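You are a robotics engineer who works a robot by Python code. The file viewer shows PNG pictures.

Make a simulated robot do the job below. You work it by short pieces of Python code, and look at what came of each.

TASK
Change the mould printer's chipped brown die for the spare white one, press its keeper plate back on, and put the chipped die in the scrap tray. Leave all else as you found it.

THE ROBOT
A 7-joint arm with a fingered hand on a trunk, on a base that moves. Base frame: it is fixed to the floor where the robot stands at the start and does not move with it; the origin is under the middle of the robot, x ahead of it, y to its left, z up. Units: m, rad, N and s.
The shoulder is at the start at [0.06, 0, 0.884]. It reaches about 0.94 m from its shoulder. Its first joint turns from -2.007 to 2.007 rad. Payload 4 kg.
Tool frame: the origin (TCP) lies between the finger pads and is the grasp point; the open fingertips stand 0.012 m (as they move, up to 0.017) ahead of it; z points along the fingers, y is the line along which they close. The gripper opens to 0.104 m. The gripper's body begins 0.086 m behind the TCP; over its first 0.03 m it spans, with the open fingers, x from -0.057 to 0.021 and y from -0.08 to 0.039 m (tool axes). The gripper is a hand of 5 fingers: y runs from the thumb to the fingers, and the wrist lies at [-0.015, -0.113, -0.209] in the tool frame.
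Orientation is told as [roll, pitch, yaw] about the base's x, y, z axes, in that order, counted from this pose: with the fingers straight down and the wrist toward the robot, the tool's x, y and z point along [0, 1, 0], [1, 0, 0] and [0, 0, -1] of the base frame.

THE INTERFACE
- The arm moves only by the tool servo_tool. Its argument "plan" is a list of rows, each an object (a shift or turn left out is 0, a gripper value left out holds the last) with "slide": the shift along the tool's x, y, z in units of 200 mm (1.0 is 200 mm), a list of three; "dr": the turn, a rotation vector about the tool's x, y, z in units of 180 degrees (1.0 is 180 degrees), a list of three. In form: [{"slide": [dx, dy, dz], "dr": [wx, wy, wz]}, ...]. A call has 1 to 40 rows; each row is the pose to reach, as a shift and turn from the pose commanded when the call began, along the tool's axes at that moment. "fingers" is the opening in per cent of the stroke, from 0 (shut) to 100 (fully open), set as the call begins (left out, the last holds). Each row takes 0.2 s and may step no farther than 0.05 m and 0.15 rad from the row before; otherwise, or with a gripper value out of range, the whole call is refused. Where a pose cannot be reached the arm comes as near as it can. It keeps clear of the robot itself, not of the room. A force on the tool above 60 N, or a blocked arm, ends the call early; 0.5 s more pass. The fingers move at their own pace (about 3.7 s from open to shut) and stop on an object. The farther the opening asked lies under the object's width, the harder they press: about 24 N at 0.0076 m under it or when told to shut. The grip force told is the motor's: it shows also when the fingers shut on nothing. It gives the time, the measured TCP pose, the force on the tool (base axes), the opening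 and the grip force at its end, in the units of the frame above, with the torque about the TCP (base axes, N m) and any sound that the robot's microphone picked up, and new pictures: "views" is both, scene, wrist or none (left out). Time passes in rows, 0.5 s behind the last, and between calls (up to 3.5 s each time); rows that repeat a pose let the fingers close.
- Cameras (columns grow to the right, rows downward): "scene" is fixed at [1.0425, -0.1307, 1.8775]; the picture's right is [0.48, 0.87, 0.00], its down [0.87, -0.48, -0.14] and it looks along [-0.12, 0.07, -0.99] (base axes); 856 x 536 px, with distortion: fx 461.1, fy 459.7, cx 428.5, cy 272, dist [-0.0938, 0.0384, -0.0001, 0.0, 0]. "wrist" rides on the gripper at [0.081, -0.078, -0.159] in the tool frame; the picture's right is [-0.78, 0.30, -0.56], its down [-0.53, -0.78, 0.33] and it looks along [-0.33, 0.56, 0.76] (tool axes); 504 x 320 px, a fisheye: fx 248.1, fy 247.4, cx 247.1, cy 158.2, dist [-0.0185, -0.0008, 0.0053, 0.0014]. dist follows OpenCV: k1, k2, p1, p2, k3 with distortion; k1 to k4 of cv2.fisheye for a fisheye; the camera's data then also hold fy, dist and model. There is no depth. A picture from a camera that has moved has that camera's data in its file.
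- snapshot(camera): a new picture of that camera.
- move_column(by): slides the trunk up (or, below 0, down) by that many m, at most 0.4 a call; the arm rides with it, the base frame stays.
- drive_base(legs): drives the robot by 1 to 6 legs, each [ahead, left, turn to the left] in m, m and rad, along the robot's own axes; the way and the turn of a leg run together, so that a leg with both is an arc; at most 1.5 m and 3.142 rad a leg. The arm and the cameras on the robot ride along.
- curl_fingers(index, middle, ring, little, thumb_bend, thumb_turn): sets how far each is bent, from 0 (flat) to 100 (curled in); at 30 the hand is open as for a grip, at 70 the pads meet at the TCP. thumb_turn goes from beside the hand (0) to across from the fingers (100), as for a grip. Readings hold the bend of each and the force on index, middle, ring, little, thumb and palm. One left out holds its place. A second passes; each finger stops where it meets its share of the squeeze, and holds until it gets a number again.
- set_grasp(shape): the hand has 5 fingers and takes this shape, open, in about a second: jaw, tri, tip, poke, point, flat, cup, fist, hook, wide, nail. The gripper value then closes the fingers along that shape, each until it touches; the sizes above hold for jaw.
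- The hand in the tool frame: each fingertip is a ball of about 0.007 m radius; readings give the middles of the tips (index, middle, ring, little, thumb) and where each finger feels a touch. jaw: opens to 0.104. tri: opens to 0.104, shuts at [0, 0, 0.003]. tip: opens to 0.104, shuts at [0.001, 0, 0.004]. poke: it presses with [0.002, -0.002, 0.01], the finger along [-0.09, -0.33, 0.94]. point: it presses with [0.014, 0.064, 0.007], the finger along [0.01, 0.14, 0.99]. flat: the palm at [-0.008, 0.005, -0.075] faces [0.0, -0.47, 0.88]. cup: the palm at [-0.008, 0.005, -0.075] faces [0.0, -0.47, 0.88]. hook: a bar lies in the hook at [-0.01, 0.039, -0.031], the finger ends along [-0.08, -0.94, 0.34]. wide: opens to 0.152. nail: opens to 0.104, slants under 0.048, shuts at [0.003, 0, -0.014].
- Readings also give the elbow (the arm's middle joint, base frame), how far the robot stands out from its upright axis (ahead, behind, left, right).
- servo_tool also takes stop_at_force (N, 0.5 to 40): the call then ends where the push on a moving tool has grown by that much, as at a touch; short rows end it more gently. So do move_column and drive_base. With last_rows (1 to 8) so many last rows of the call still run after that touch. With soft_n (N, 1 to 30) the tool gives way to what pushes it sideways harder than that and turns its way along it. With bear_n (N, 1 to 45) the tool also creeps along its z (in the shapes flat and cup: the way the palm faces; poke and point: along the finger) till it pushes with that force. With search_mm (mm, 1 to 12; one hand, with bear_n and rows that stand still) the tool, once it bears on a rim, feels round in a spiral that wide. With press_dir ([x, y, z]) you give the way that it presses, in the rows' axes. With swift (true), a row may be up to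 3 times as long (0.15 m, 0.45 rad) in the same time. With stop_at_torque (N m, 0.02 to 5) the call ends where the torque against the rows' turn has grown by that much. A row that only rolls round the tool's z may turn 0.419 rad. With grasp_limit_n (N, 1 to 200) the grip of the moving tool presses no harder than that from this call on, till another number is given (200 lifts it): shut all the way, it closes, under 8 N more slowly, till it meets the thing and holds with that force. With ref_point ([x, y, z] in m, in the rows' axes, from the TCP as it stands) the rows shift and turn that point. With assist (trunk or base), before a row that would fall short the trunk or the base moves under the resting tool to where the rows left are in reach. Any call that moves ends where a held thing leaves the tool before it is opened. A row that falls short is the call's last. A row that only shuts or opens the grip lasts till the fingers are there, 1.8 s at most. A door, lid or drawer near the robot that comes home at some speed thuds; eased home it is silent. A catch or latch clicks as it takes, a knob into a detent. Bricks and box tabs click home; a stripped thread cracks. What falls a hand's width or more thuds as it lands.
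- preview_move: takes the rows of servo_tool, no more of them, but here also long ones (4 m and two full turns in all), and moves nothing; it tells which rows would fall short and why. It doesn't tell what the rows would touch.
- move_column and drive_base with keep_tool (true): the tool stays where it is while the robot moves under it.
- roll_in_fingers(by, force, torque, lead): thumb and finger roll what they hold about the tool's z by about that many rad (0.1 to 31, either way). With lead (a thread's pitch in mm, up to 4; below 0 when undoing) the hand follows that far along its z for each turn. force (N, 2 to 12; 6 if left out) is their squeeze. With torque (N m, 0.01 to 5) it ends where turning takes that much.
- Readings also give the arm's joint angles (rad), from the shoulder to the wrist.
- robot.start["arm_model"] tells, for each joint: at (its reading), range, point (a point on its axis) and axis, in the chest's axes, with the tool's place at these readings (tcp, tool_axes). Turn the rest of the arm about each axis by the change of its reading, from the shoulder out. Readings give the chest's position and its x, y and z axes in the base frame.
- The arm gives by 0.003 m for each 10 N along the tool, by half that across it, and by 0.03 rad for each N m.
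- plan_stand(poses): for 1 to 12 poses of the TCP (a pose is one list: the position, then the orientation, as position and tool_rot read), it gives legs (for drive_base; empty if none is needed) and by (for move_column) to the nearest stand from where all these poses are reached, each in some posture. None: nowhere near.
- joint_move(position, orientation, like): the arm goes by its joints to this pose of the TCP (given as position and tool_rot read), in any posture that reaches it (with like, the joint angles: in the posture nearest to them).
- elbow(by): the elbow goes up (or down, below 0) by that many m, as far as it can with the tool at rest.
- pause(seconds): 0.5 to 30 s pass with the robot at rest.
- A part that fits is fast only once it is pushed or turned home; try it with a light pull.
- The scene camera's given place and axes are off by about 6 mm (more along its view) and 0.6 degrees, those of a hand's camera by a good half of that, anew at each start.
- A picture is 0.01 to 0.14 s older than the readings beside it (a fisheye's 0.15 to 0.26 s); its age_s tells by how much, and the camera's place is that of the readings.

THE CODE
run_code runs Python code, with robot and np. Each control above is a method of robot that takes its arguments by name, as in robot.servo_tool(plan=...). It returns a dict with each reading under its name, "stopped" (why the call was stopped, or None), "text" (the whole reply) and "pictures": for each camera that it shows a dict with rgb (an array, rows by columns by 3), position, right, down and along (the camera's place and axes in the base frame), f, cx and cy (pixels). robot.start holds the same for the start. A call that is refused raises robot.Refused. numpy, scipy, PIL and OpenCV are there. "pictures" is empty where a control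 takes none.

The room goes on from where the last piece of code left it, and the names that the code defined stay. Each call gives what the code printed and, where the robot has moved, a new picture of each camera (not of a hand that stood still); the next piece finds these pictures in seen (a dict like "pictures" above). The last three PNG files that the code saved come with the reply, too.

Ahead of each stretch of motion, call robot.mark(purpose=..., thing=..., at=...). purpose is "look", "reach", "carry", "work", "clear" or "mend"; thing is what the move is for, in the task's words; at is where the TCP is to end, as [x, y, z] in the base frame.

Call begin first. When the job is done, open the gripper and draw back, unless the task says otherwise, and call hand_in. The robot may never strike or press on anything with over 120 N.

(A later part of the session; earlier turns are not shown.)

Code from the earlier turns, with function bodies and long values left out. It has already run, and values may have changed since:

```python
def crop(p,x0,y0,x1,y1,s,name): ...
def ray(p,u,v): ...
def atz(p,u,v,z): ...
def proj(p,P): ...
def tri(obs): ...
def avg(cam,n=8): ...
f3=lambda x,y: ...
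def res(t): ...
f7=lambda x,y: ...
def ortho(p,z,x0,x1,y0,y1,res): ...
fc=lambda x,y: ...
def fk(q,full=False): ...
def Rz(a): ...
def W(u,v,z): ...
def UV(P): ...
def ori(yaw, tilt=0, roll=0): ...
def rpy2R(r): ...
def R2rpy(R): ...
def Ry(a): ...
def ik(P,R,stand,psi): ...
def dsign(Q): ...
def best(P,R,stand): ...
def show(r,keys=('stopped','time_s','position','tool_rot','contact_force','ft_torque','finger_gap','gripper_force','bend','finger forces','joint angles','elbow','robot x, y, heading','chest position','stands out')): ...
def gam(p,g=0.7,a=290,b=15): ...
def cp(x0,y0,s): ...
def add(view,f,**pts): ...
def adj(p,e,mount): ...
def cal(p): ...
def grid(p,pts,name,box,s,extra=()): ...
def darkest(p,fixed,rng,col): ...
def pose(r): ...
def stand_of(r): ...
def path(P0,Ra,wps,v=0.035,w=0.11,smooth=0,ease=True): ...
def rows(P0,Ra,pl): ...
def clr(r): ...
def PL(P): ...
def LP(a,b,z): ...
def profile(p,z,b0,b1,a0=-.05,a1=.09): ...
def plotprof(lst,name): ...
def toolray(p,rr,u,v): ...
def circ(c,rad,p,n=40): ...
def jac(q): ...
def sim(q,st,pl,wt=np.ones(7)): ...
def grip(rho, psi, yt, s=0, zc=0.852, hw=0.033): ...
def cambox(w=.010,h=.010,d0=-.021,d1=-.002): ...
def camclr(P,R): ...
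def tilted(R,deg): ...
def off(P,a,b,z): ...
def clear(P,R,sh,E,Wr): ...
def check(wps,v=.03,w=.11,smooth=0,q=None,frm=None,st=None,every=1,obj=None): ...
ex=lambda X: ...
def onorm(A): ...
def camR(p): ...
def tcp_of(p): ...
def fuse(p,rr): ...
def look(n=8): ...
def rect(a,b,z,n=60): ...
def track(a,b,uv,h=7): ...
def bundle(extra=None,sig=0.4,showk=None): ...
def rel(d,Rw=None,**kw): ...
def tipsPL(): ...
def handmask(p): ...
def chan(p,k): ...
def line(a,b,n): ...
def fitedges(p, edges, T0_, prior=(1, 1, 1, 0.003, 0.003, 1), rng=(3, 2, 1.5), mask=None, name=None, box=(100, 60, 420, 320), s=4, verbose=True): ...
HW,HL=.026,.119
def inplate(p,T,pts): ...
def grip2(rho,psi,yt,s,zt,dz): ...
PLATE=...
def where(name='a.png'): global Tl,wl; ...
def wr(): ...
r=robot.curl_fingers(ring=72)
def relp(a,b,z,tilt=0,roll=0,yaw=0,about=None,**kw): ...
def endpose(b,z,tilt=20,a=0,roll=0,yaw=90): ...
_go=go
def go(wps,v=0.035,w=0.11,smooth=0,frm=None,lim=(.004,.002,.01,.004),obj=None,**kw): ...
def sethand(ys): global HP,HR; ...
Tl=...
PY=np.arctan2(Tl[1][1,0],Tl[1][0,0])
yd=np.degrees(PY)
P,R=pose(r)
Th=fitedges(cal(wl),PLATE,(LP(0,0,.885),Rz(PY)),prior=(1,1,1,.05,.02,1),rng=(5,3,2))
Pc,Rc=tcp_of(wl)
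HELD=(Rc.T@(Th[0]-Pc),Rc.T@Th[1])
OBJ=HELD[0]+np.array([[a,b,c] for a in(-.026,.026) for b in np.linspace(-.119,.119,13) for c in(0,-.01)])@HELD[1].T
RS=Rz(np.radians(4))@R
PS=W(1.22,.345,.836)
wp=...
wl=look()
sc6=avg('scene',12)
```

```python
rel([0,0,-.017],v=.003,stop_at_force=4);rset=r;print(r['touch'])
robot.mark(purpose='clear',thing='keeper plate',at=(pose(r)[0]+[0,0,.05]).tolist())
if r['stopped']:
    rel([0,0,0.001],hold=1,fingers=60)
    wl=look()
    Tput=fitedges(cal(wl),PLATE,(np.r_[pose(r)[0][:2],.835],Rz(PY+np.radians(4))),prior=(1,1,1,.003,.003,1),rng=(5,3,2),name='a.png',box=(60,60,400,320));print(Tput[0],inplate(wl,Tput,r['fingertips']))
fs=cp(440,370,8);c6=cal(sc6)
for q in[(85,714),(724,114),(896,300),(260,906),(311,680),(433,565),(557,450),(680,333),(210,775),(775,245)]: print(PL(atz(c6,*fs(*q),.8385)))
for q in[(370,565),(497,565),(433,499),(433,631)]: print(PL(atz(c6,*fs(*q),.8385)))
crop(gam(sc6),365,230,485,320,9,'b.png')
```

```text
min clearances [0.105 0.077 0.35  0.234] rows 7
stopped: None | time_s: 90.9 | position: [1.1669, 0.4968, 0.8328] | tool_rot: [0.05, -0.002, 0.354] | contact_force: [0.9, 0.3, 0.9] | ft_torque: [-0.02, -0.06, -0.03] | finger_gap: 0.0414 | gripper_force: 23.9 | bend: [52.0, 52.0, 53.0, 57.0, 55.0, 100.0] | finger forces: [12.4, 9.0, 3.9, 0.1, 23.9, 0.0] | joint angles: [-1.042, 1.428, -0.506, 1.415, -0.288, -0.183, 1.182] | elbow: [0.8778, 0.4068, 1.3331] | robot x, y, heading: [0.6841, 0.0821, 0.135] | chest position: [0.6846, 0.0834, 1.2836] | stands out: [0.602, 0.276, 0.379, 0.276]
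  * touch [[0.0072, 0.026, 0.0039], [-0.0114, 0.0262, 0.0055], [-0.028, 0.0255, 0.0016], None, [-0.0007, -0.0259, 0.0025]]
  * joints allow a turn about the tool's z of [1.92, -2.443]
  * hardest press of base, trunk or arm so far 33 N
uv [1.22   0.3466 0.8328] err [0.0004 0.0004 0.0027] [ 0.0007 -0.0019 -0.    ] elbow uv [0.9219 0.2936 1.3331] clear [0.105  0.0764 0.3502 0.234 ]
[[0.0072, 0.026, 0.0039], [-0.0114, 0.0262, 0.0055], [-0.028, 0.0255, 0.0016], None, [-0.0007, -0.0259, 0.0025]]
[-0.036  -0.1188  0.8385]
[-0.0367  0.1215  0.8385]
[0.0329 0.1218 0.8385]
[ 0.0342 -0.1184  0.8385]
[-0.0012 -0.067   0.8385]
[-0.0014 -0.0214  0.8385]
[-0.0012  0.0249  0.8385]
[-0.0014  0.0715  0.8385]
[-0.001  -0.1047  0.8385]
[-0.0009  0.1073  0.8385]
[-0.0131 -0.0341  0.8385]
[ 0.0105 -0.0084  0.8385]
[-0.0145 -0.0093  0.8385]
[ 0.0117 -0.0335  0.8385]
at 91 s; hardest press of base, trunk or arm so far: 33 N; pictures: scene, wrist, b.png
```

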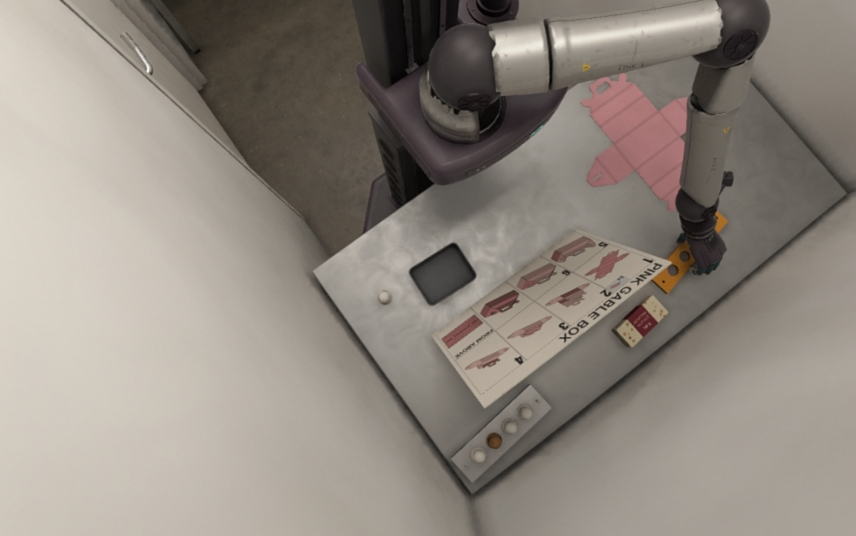

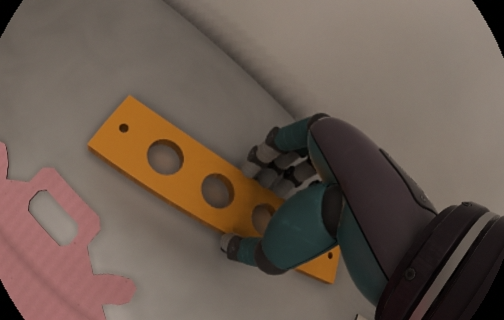

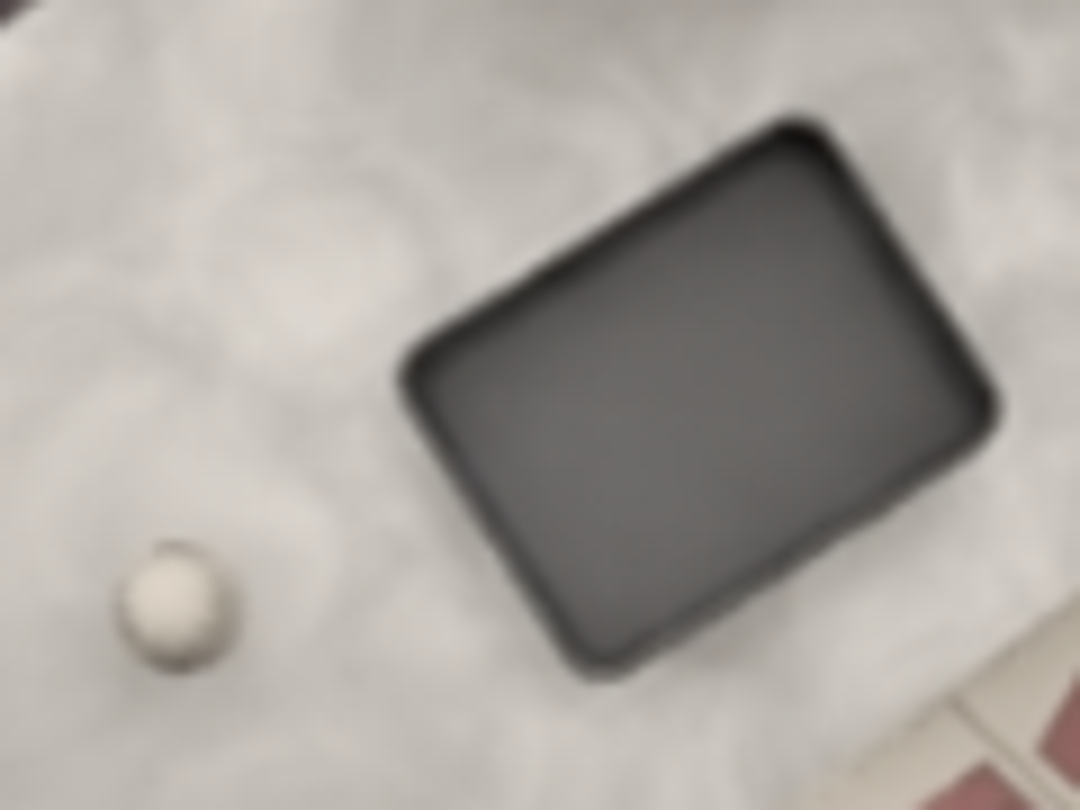

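```python
rel([0,0,0.003],hold=2,fingers=62);rset2=r
wl=look()
Tput=fitedges(cal(wl),PLATE,(np.r_[pose(r)[0][:2],.832],Rz(PY+np.radians(4))),prior=(1,1,1,.003,.003,1),rng=(5,3,2),name='a.png',box=(60,60,400,320));print(Tput[0],inplate(wl,Tput,r['fingertips']))
P,R=pose(r);RB=ori(yd,0,0);PB=LP(0,-.0231,.8535)-RB@[-.002,0,0]
sethand([.04,.04,.04,.04,-.04])
wpb=[(P+[0,0,.08],R),(W(1.25,.28,1.0),tilted(R,5)),(W(1.262,-.1,1.005),tilted(RB,7)),(W(1.272,-.28,.975),tilted(RB,8)),(off(PB,-.002,0,.06),tilted(RB,6)),(off(PB,0,0,.03),RB)]
_=check(wpb,v=.04,w=.06,smooth=1.5,every=2)
```

```text
min clearances [0.105 0.076 0.35  0.234] rows 1
stopped: None | time_s: 93.0 | position: [1.1679, 0.4959, 0.8354] | tool_rot: [0.051, 0.003, 0.352] | contact_force: [-0.3, 0.0, 0.6] | ft_torque: [0.04, 0.02, -0.01] | finger_gap: 0.0666 | gripper_force: 0.1 | bend: [45.0, 45.0, 46.0, 45.0, 45.0, 99.0] | finger forces: [0.1, 0.0, 0.0, 0.0, 0.1, 0.1] | joint angles: [-1.038, 1.419, -0.503, 1.424, -0.291, -0.185, 1.178] | elbow: [0.8793, 0.4055, 1.3359] | robot x, y, heading: [0.6841, 0.0821, 0.135] | chest position: [0.6846, 0.0834, 1.2836] | stands out: [0.607, 0.276, 0.377, 0.276]
  * mean force [-0.14, -0.13, -0.23]
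  * joints allow a turn about the tool's z of [1.92, -2.443]
  * hardest press of base, trunk or arm so far 33 N
uv [1.2208 0.3456 0.8354] err [ 0.001  -0.0009 -0.0004] [-0.0008  0.005  -0.002 ] elbow uv [0.9232 0.2921 1.3359] clear [0.1042 0.0753 0.3502 0.2332]
cam-vs-tcp [-0.0014  0.0003 -0.0021]
fit [-0.0018  0.003  -0.0003  0.     -0.      0.017 ] [(51, -0.0), (45, 0.01), (20, 0.01), (12, 0.0)]
[1.1653 0.4982 0.8317] [[ 0.041   0.0046 -0.0009]
 [ 0.0409 -0.0107 -0.0022]
 [ 0.0425 -0.0291  0.0009]
 [ 0.0445 -0.0435  0.0125]
 [-0.0411 -0.0039 -0.0005]]
0 [1.221 0.346 0.855] E [0.924 0.292 1.356] clr [0.106 0.072 0.35  0.233] [-1.03  1.36 -0.49  1.46 -0.32 -0.17  1.17]  
2 [1.228 0.33  0.926] E [0.939 0.253 1.43 ] clr [0.1   0.065 0.35  0.221] [-0.93  1.14 -0.4   1.57 -0.45 -0.1   1.11]  
4 [1.243 0.286 0.98 ] E [0.97  0.177 1.487] clr [0.072 0.047 0.35  0.187] [-0.68  0.95 -0.2   1.64 -0.6   0.01  1.01]  
6 [1.252 0.22  1.001] E [0.986 0.115 1.513] clr [0.039 0.038 0.35  0.141] [-0.45  0.86 -0.07  1.72 -0.68  0.03  0.91]  
8 [1.254 0.143 1.002] E [0.996 0.065 1.523] clr [0.031 0.036 0.35  0.094] [-0.26  0.82 -0.03  1.79 -0.75 -0.02  0.84]  
10 [1.257 0.066 1.003] E [1.001 0.003 1.527] clr [0.034 0.034 0.35  0.077] [-0.02  0.8   0.07  1.83 -0.85 -0.03  0.77]  
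12 [ 1.259 -0.011  1.004] E [ 0.994 -0.075  1.523] clr [0.037 0.032 0.278 0.077] [ 0.29  0.82  0.25  1.82 -0.97  0.02  0.67]  
14 [ 1.262 -0.088  1.003] E [ 0.971 -0.161  1.503] clr [0.039 0.029 0.192 0.076] [ 0.63  0.89  0.48  1.76 -1.03  0.14  0.49]  
16 [ 1.266 -0.165  0.994] E [ 0.938 -0.236  1.463] clr [0.037 0.025 0.117 0.069] [ 0.9   1.03  0.68  1.65 -1.02  0.28  0.22]  
18 [ 1.27  -0.239  0.979] E [ 0.91  -0.286  1.413] clr [0.033 0.02  0.067 0.056] [ 1.06  1.19  0.81  1.48 -0.98  0.41 -0.05]  
20 [ 1.28  -0.282  0.94 ] E [ 0.905 -0.307  1.36 ] clr [0.029 0.011 0.046 0.027] [ 1.1   1.35  0.85  1.33 -0.98  0.44 -0.21]  
22 [ 1.289 -0.29   0.892] E [ 0.903 -0.315  1.314] clr [0.015 0.004 0.038 0.02 ] [ 1.12  1.49  0.85  1.26 -1.01  0.32 -0.28]  
23 [ 1.29  -0.289  0.884] E [ 0.9   -0.318  1.305] clr [0.013 0.005 0.035 0.022] [ 1.13  1.51  0.86  1.26 -1.02  0.28 -0.3 ]
at 93 s; hardest press of base, trunk or arm so far: 33 N; pictures: scene, wrist, a.png
```

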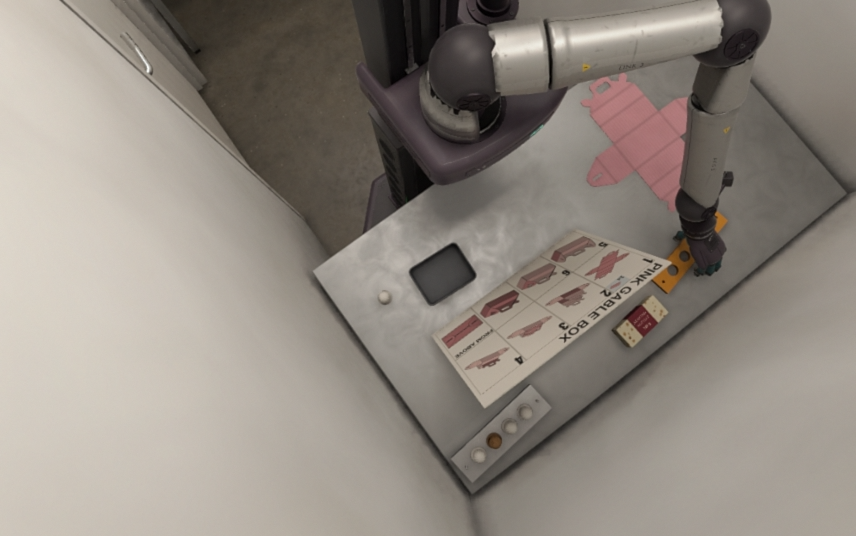

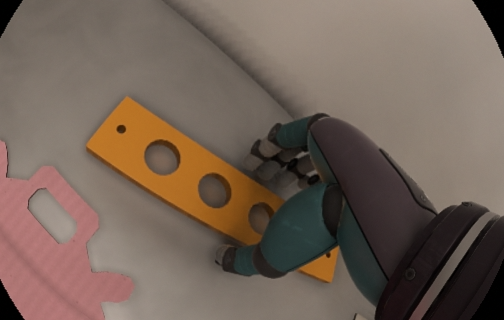

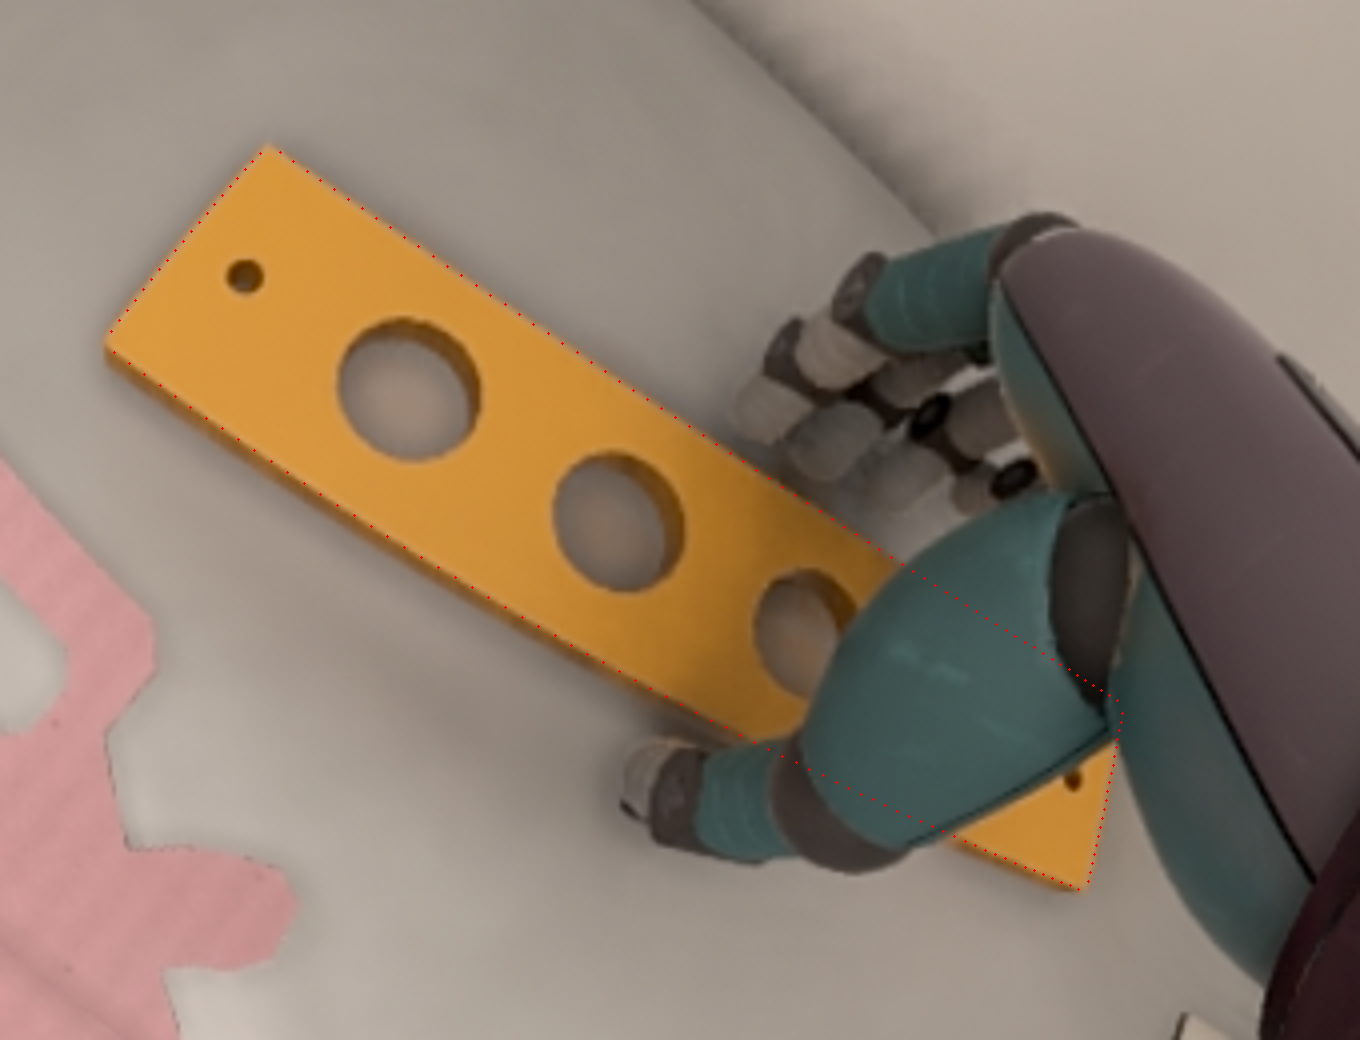

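```python
sethand([.032,.032,.032,.032,-.032])
robot.mark(purpose='reach',thing='chipped brown die',at=PB.tolist())
go(wpb,v=.04,w=.05,smooth=1.5,fingers=46,hold=2);tipsPL()
wl=look();wb1=wl;rb1=r
BW=.0347
def ring(c,rad,a0=0,a1=360,n=40): t=np.radians(np.linspace(a0,a1,n));o=np.stack([np.cos(t),np.sin(t),0*t],1);return np.array(c)+rad*o,o
DB=[-.0694,-.0231,.0231,.0694]
TB0=(LP(0,0,.8385),Rz(PY))
grid(cal(wl),np.vstack([rect(BW,.119,.8385)]+[TB0[0]+ring([0,b,0],.0175)[0]@TB0[1].T for b in DB]),'a.png',(50,70,370,320),5)
```

```text
min clearances [0.013 0.008 0.035 0.014] rows 24
stopped: None | time_s: 99.2 | position: [1.3169, -0.1242, 0.8822] | tool_rot: [0.003, -0.001, 0.24] | contact_force: [0.7, -0.5, 0.0] | ft_torque: [0.01, 0.01, -0.01] | finger_gap: 0.047 | gripper_force: 0.0 | bend: [52.0, 52.0, 51.0, 52.0, 52.0, 100.0] | finger forces: [0.0, 0.0, 0.1, 0.0, 0.0, 0.0] | joint angles: [1.124, 1.515, 0.857, 1.265, -1.037, 0.279, -0.283] | elbow: [0.9342, -0.2045, 1.3024] | robot x, y, heading: [0.6841, 0.0821, 0.135] | chest position: [0.6847, 0.0798, 1.284] | stands out: [0.669, 0.276, 0.276, 0.388]
  * mean force [0.11, -0.05, -0.23]
  * joints allow a turn about the tool's z of [0.0, -1.222]
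  * hardest press of base, trunk or arm so far 33 N
uv [ 1.2909 -0.2883  0.8822] err [ 0.0012  0.0014 -0.0013] [ 0.0032 -0.0003  0.0065] elbow uv [ 0.9012 -0.32    1.3024] clear [0.0133 0.0074 0.033  0.023 ]
tips [[0.0322, -0.0133, 0.8779], [0.0336, -0.0303, 0.8781], [0.0332, -0.0477, 0.8823], [0.0351, -0.063, 0.8953], [-0.0303, -0.0196, 0.8798]]
cam-vs-tcp [-0.0006 -0.0001 -0.0019]
at 99 s; hardest press of base, trunk or arm so far: 33 N; pictures: scene, wrist, a.png
```

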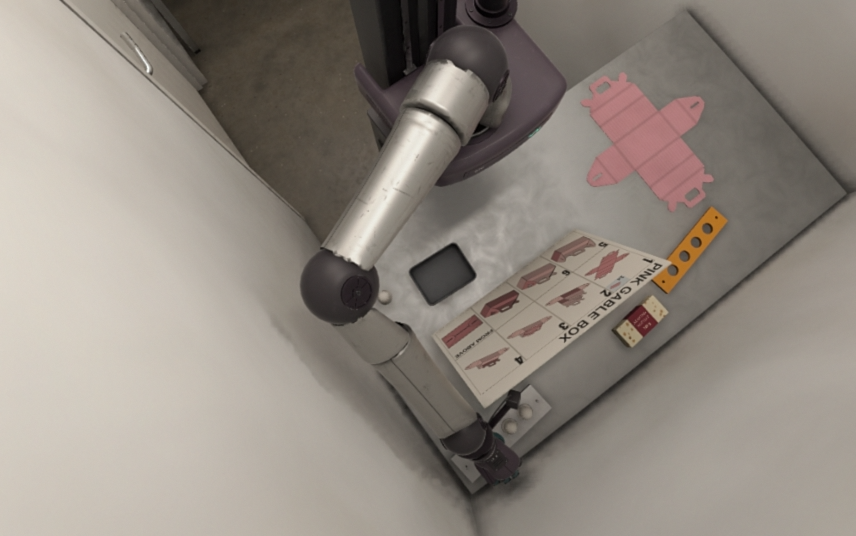

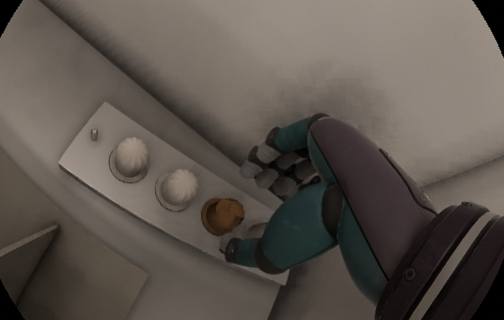

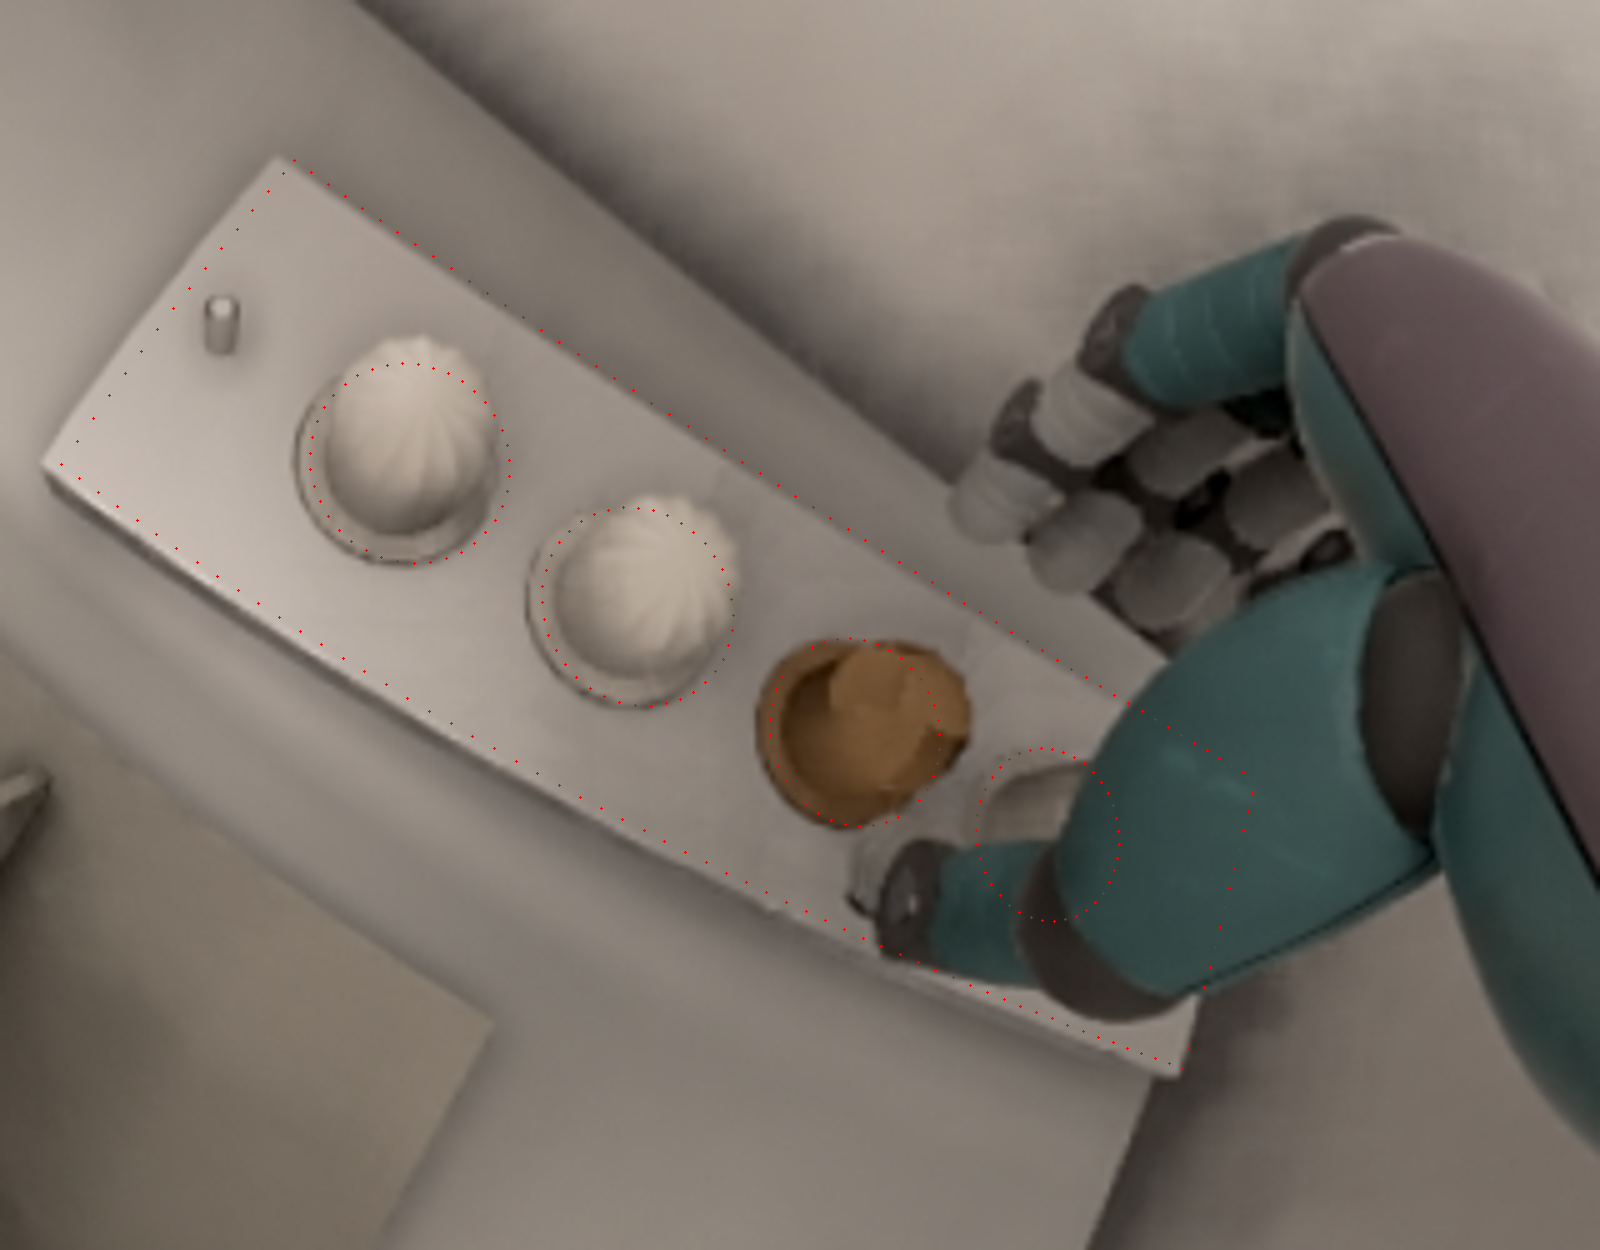

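```python
BAR=[(line([-BW,-.116,0],[-BW,.116,0],70),[-1,0,0],'L',-1),(line([BW,-.02,0],[BW,.116,0],50),[1,0,0],'L',-1),
       (line([-.031,HL,0],[.031,HL,0],24),[0,1,0],'L',-1),(line([-.032,-HL,0],[-.01,-HL,0],12),[0,-1,0],'L',-1)]
cw=cal(wl);Tb=fitedges(cw,BAR,TB0,prior=(1,1,1,.002,.002,1),rng=(4,2,1.5))
print(inplate(wl,Tb,r['fingertips']),inplate(wl,Tb,[0,0,0]))
O=lambda T,pts:T[0]+np.array(pts)@T[1].T
grid(cw,np.vstack([O(Tb,ring([0,b,0],.0178,n=60)[0]) for b in DB[1:]]),'a.png',(85,115,255,245),9,
  extra=[(np.vstack([O(Tb,ring([0,b,0],.0135,n=50)[0]) for b in DB[1:]]),(0,0,255)),(np.vstack([O(Tb,ring([0,b,.018],.0135,n=50)[0]) for b in DB[1:]]+[O(Tb,[[0,b,h] for h in(.025,.03,.035)]) for b in DB[2:]]+[O(Tb,[[0,.1055,h] for h in(0,.01,.013)])]),(0,200,0))])
```

```text
fit [-0.0026  0.0025  0.0023  0.0003 -0.0002  0.0003] [(63, 0.0), (50, 0.0), (24, 0.02), (6, 0.06)]
[[ 0.0346 -0.0158  0.0361]
 [ 0.036  -0.0328  0.0363]
 [ 0.0356 -0.0502  0.0406]
 [ 0.0374 -0.0655  0.0536]
 [-0.0279 -0.0221  0.038 ]] [[ 0.0038 -0.0225  0.0404]]
at 99 s; hardest press of base, trunk or arm so far: 33 N; pictures: a.png
```

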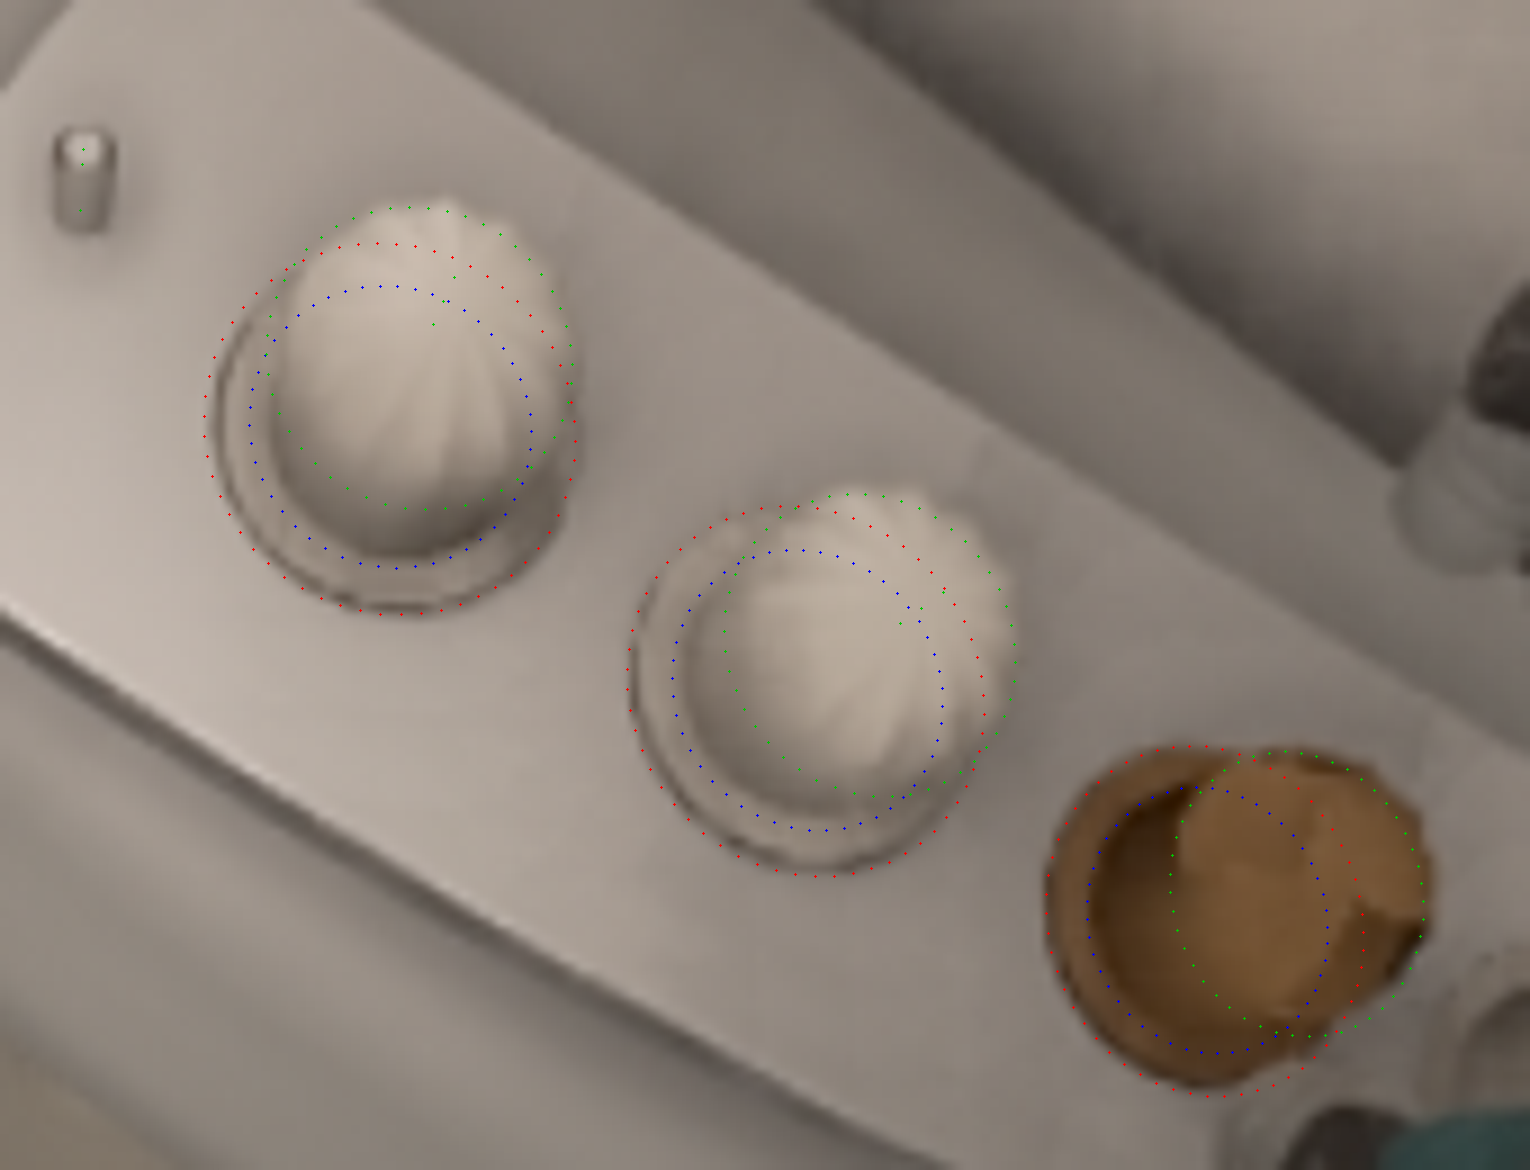

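```python
sethand([.03,.03,.03,.03,-.03])
relp(-.0033,.0014,-.0275,yaw=6,v=.008,w=.04,stop_at_force=5,fingers=38);tipsPL()
wl=look();Tb=fitedges(cal(wl),BAR,TB0,prior=(1,1,1,.002,.002,1),rng=(4,2,1.5),name='a.png',box=(50,60,370,320))
print(inplate(wl,Tb,r['fingertips']),inplate(wl,Tb,[0,0,0]))
```

```text
min clearances [0.015 0.009 0.027 0.023] rows 5
stopped: None | time_s: 101.0 | position: [1.3134, -0.1252, 0.853] | tool_rot: [-0.002, -0.003, 0.34] | contact_force: [0.9, -0.5, -0.2] | ft_torque: [0.0, 0.0, -0.03] | finger_gap: 0.0391 | gripper_force: 0.0 | bend: [55.0, 55.0, 55.0, 55.0, 56.0, 100.0] | finger forces: [0.0, 0.0, 0.0, 0.0, 0.1, 0.0] | joint angles: [1.168, 1.644, 0.965, 1.192, -1.033, 0.365, -0.518] | elbow: [0.9221, -0.2141, 1.2588] | robot x, y, heading: [0.6841, 0.0821, 0.135] | chest position: [0.6847, 0.0797, 1.284] | stands out: [0.664, 0.276, 0.276, 0.39]
  * joints allow a turn about the tool's z of [0.175, -1.047]
  * hardest press of base, trunk or arm so far 33 N
uv [ 1.2874 -0.2888  0.853 ] err [ 0.     -0.0016 -0.0017] [-0.004  -0.0036 -0.0047] elbow uv [ 0.888  -0.328   1.2588] clear [0.0262 0.0112 0.025  0.0282]
tips [[0.0236, -0.0117, 0.8491], [0.0255, -0.028, 0.8499], [0.0275, -0.045, 0.8533], [0.0325, -0.0599, 0.8668], [-0.0303, -0.0237, 0.8503]]
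cam-vs-tcp [-0.0005 -0.0002 -0.0005]
fit [-0.0022  0.0002 -0.      0.     -0.0003  0.0115] [(58, -0.0), (43, -0.01), (24, 0.0), (12, 0.03)]
[[ 0.0253 -0.0123  0.0104]
 [ 0.0271 -0.0286  0.0112]
 [ 0.0289 -0.0456  0.0146]
 [ 0.0338 -0.0605  0.0281]
 [-0.0286 -0.0237  0.0116]] [[-0.0005 -0.0205  0.0143]]
at 101 s; hardest press of base, trunk or arm so far: 33 N; pictures: scene, wrist, a.png
```

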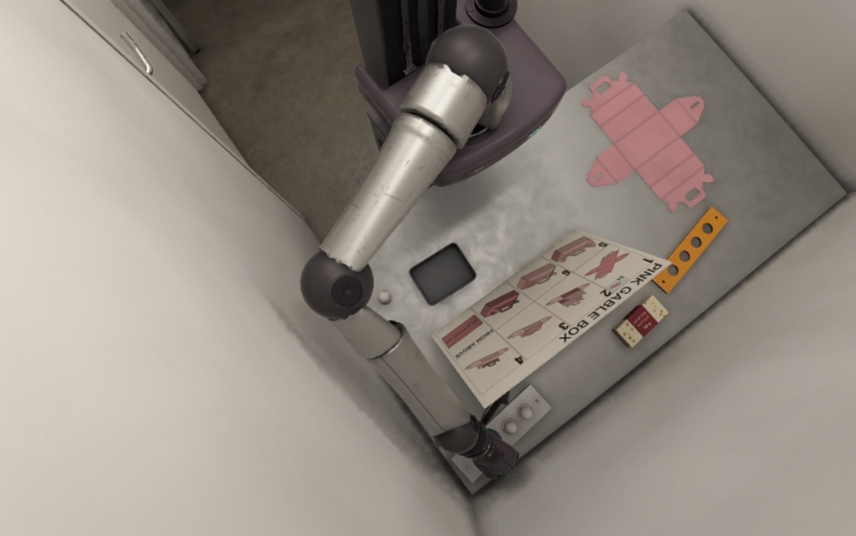

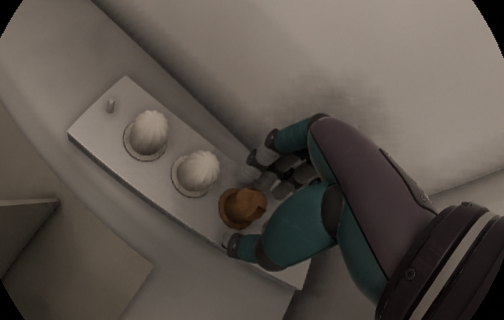

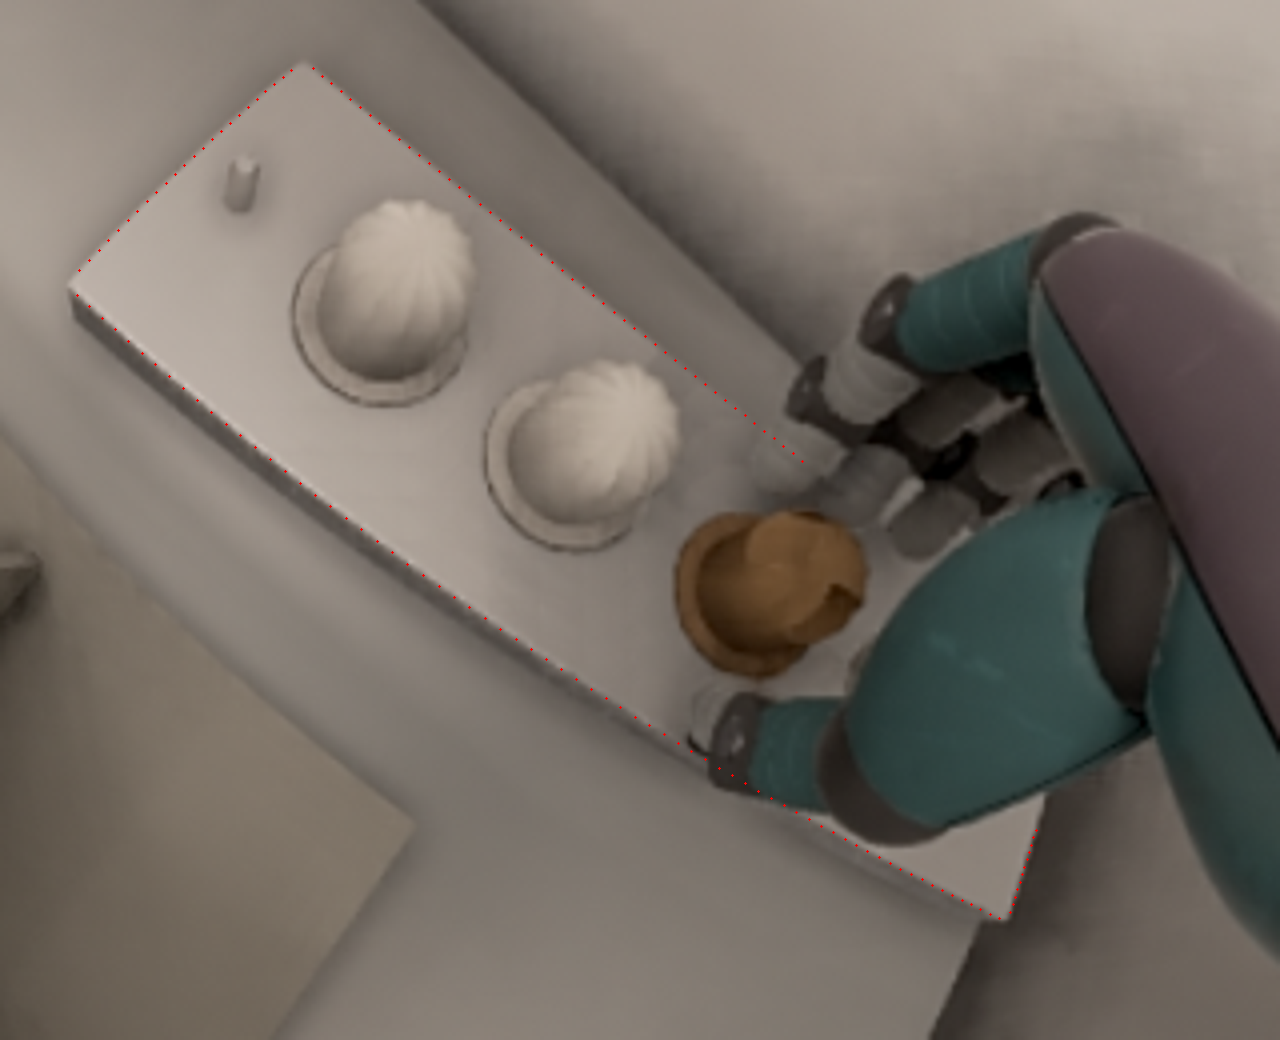

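```python
wb2=wl;rb2=r
relp(.0007,-.0005,-.0008,hold=3,fingers=16,grasp_limit_n=8);tipsPL();wr();print(r['fingertips'])
wl=look();crop(gam(wl),60,70,380,320,4,'a.png');wb3=wl;rb3=r
```

```text
min clearances [0.026 0.01  0.027 0.029] rows 1
stopped: None | time_s: 101.9 | position: [1.3128, -0.1251, 0.8526] | tool_rot: [0.002, -0.006, 0.341] | contact_force: [-0.4, -1.1, -0.2] | ft_torque: [0.03, 0.03, -0.01] | finger_gap: 0.0227 | gripper_force: 7.4 | bend: [62.0, 61.0, 65.0, 65.0, 62.0, 100.0] | finger forces: [2.8, 1.3, 0.0, 0.0, 4.8, 0.0] | joint angles: [1.166, 1.649, 0.965, 1.187, -1.031, 0.367, -0.522] | elbow: [0.9217, -0.2128, 1.2563] | robot x, y, heading: [0.6841, 0.0821, 0.135] | chest position: [0.6844, 0.0797, 1.2841] | stands out: [0.659, 0.276, 0.276, 0.39]
  * mean force [-0.25, 0.09, -0.26]
  * touch [[0.004, 0.0126, 0.004], [-0.0097, 0.0146, 0.003], None, None, [-0.0011, -0.0108, 0.0029]]
  * joints allow a turn about the tool's z of [0.175, -1.047]
  * hardest press of base, trunk or arm so far 33 N
uv [ 1.2868 -0.2887  0.8526] err [-0.0014  0.0004  0.0004] [ 0.0048 -0.0015  0.001 ] elbow uv [ 0.8878 -0.3266  1.2563] clear [0.0269 0.0119 0.0264 0.0276]
tips [[0.0144, -0.0124, 0.8485], [0.0175, -0.0289, 0.85], [0.0154, -0.046, 0.8521], [0.0191, -0.0605, 0.8655], [-0.0184, -0.0219, 0.85]]
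touch [[0.0094, -0.0146, 0.8487], [0.0128, -0.028, 0.8497], None, None, [-0.0133, -0.0222, 0.8496]]
F [-0.2  0.1 -0.3] M [ 0.04  0.02 -0.01]
[[0.0057, 0.0178, 0.0042], [-0.0111, 0.0192, 0.0027], [-0.0278, 0.0152, 0.0005], [-0.0426, 0.0174, -0.0129], [-0.0002, -0.0158, 0.0025]]
cam-vs-tcp [-0.0009  0.0007 -0.0018]
at 102 s; hardest press of base, trunk or arm so far: 33 N; pictures: scene, wrist, a.png
```

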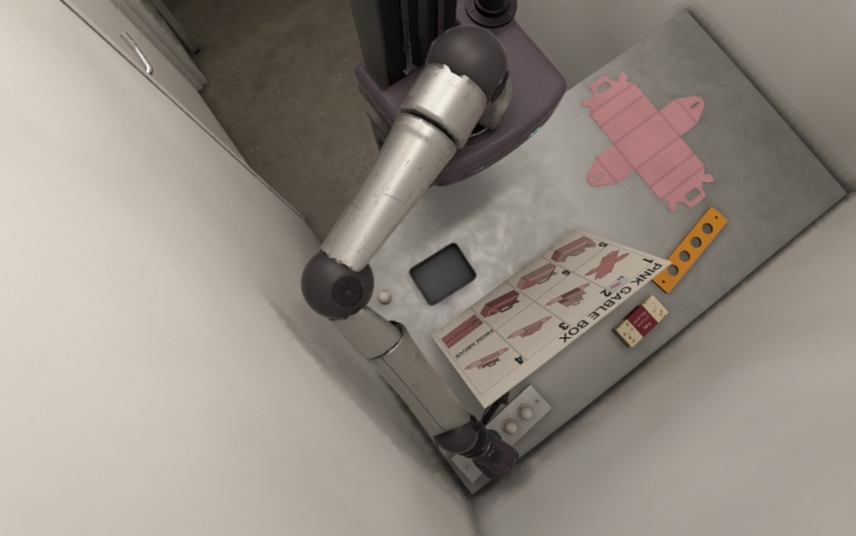

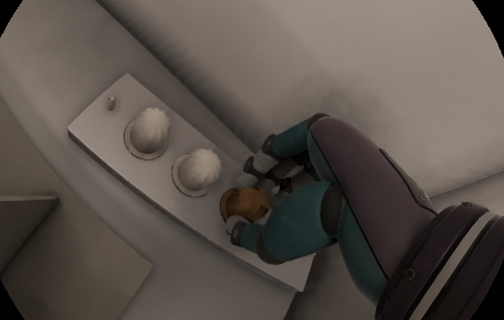

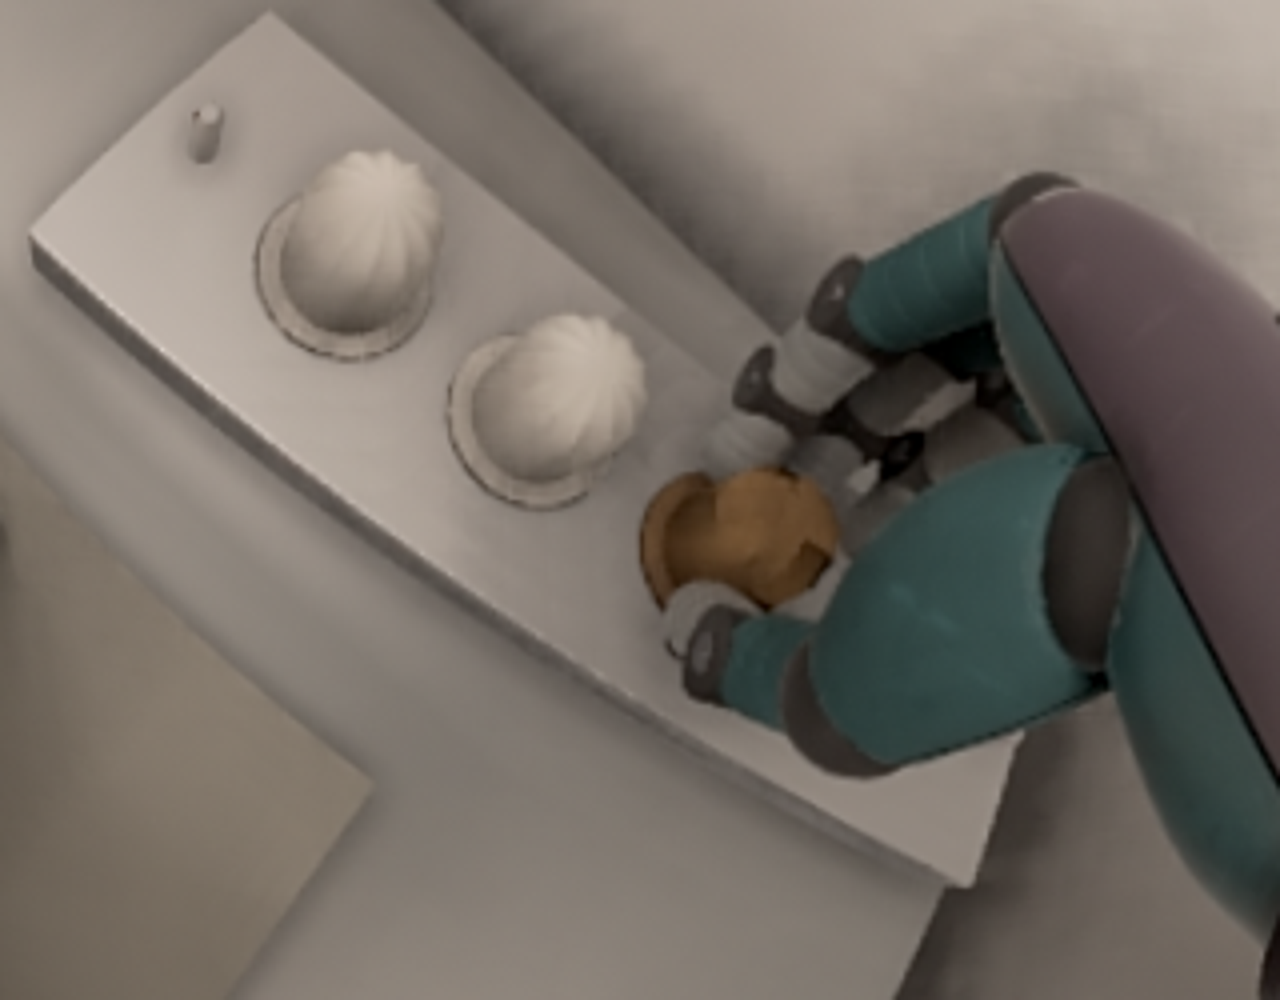

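```python
sethand([.018,.019,.016,.018,-.016])
c6=cal(sc6);ft=cp(365,230,9)
TRAY=np.array([UV(atz(c6,*ft(*q),.848)) for q in[(383,366),(809,97),(1014,425),(594,697)]]);print(TRAY,TRAY.mean(0))
SP=UV(atz(c6,*ft(180,607),.825));print(SP,UV(atz(c6,*ft(168,603),.852)))
robot.mark(purpose='carry',thing='chipped brown die',at=W(*TRAY.mean(0)[:2],.845).tolist())
relp(0,0,.03,v=.006,stop_at_force=5,hold=1);wr()
wl=look();wb4=wl;rb4=r;crop(gam(wl),140,140,300,270,9,'a.png')
```

```text
[[ 0.8721 -0.2235  0.848 ]
 [ 0.8795 -0.0966  0.848 ]
 [ 0.9768 -0.1049  0.848 ]
 [ 0.9702 -0.2296  0.848 ]] [ 0.9246 -0.1636  0.848 ]
[ 0.8888 -0.3005  0.825 ] [ 0.8896 -0.3013  0.852 ]
min clearances [0.024 0.019 0.023 0.012] rows 7
stopped: None | time_s: 103.8 | position: [1.3148, -0.1245, 0.8827] | tool_rot: [0.002, -0.006, 0.341] | contact_force: [-0.1, 0.3, 0.1] | ft_torque: [0.0, -0.01, 0.0] | finger_gap: 0.0211 | gripper_force: 7.9 | bend: [62.0, 61.0, 66.0, 66.0, 63.0, 100.0] | finger forces: [4.2, 2.1, 0.0, 0.0, 6.3, 0.0] | joint angles: [1.175, 1.578, 0.963, 1.239, -1.014, 0.379, -0.487] | elbow: [0.9197, -0.2152, 1.2829] | robot x, y, heading: [0.6841, 0.0821, 0.135] | chest position: [0.6847, 0.0797, 1.284] | stands out: [0.659, 0.276, 0.276, 0.393]
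  * touch [[0.0041, 0.0133, 0.0041], [-0.0083, 0.0145, 0.0045], None, None, [-0.0015, -0.0094, 0.0026]]
  * joints allow a turn about the tool's z of [0.175, -1.222]
  * hardest press of base, trunk or arm so far 33 N
uv [ 1.2888 -0.2883  0.8827] err [0.002  0.0006 0.0001] [0. 0. 0.] elbow uv [ 0.8855 -0.3288  1.2829] clear [0.0244 0.0169 0.0242 0.014 ]
F [-0.   0.3  0.1] M [-0.02 -0.01 -0.  ]
cam-vs-tcp [-0.0003 -0.0009 -0.0014]
at 104 s; hardest press of base, trunk or arm so far: 33 N; pictures: scene, wrist, a.png
```

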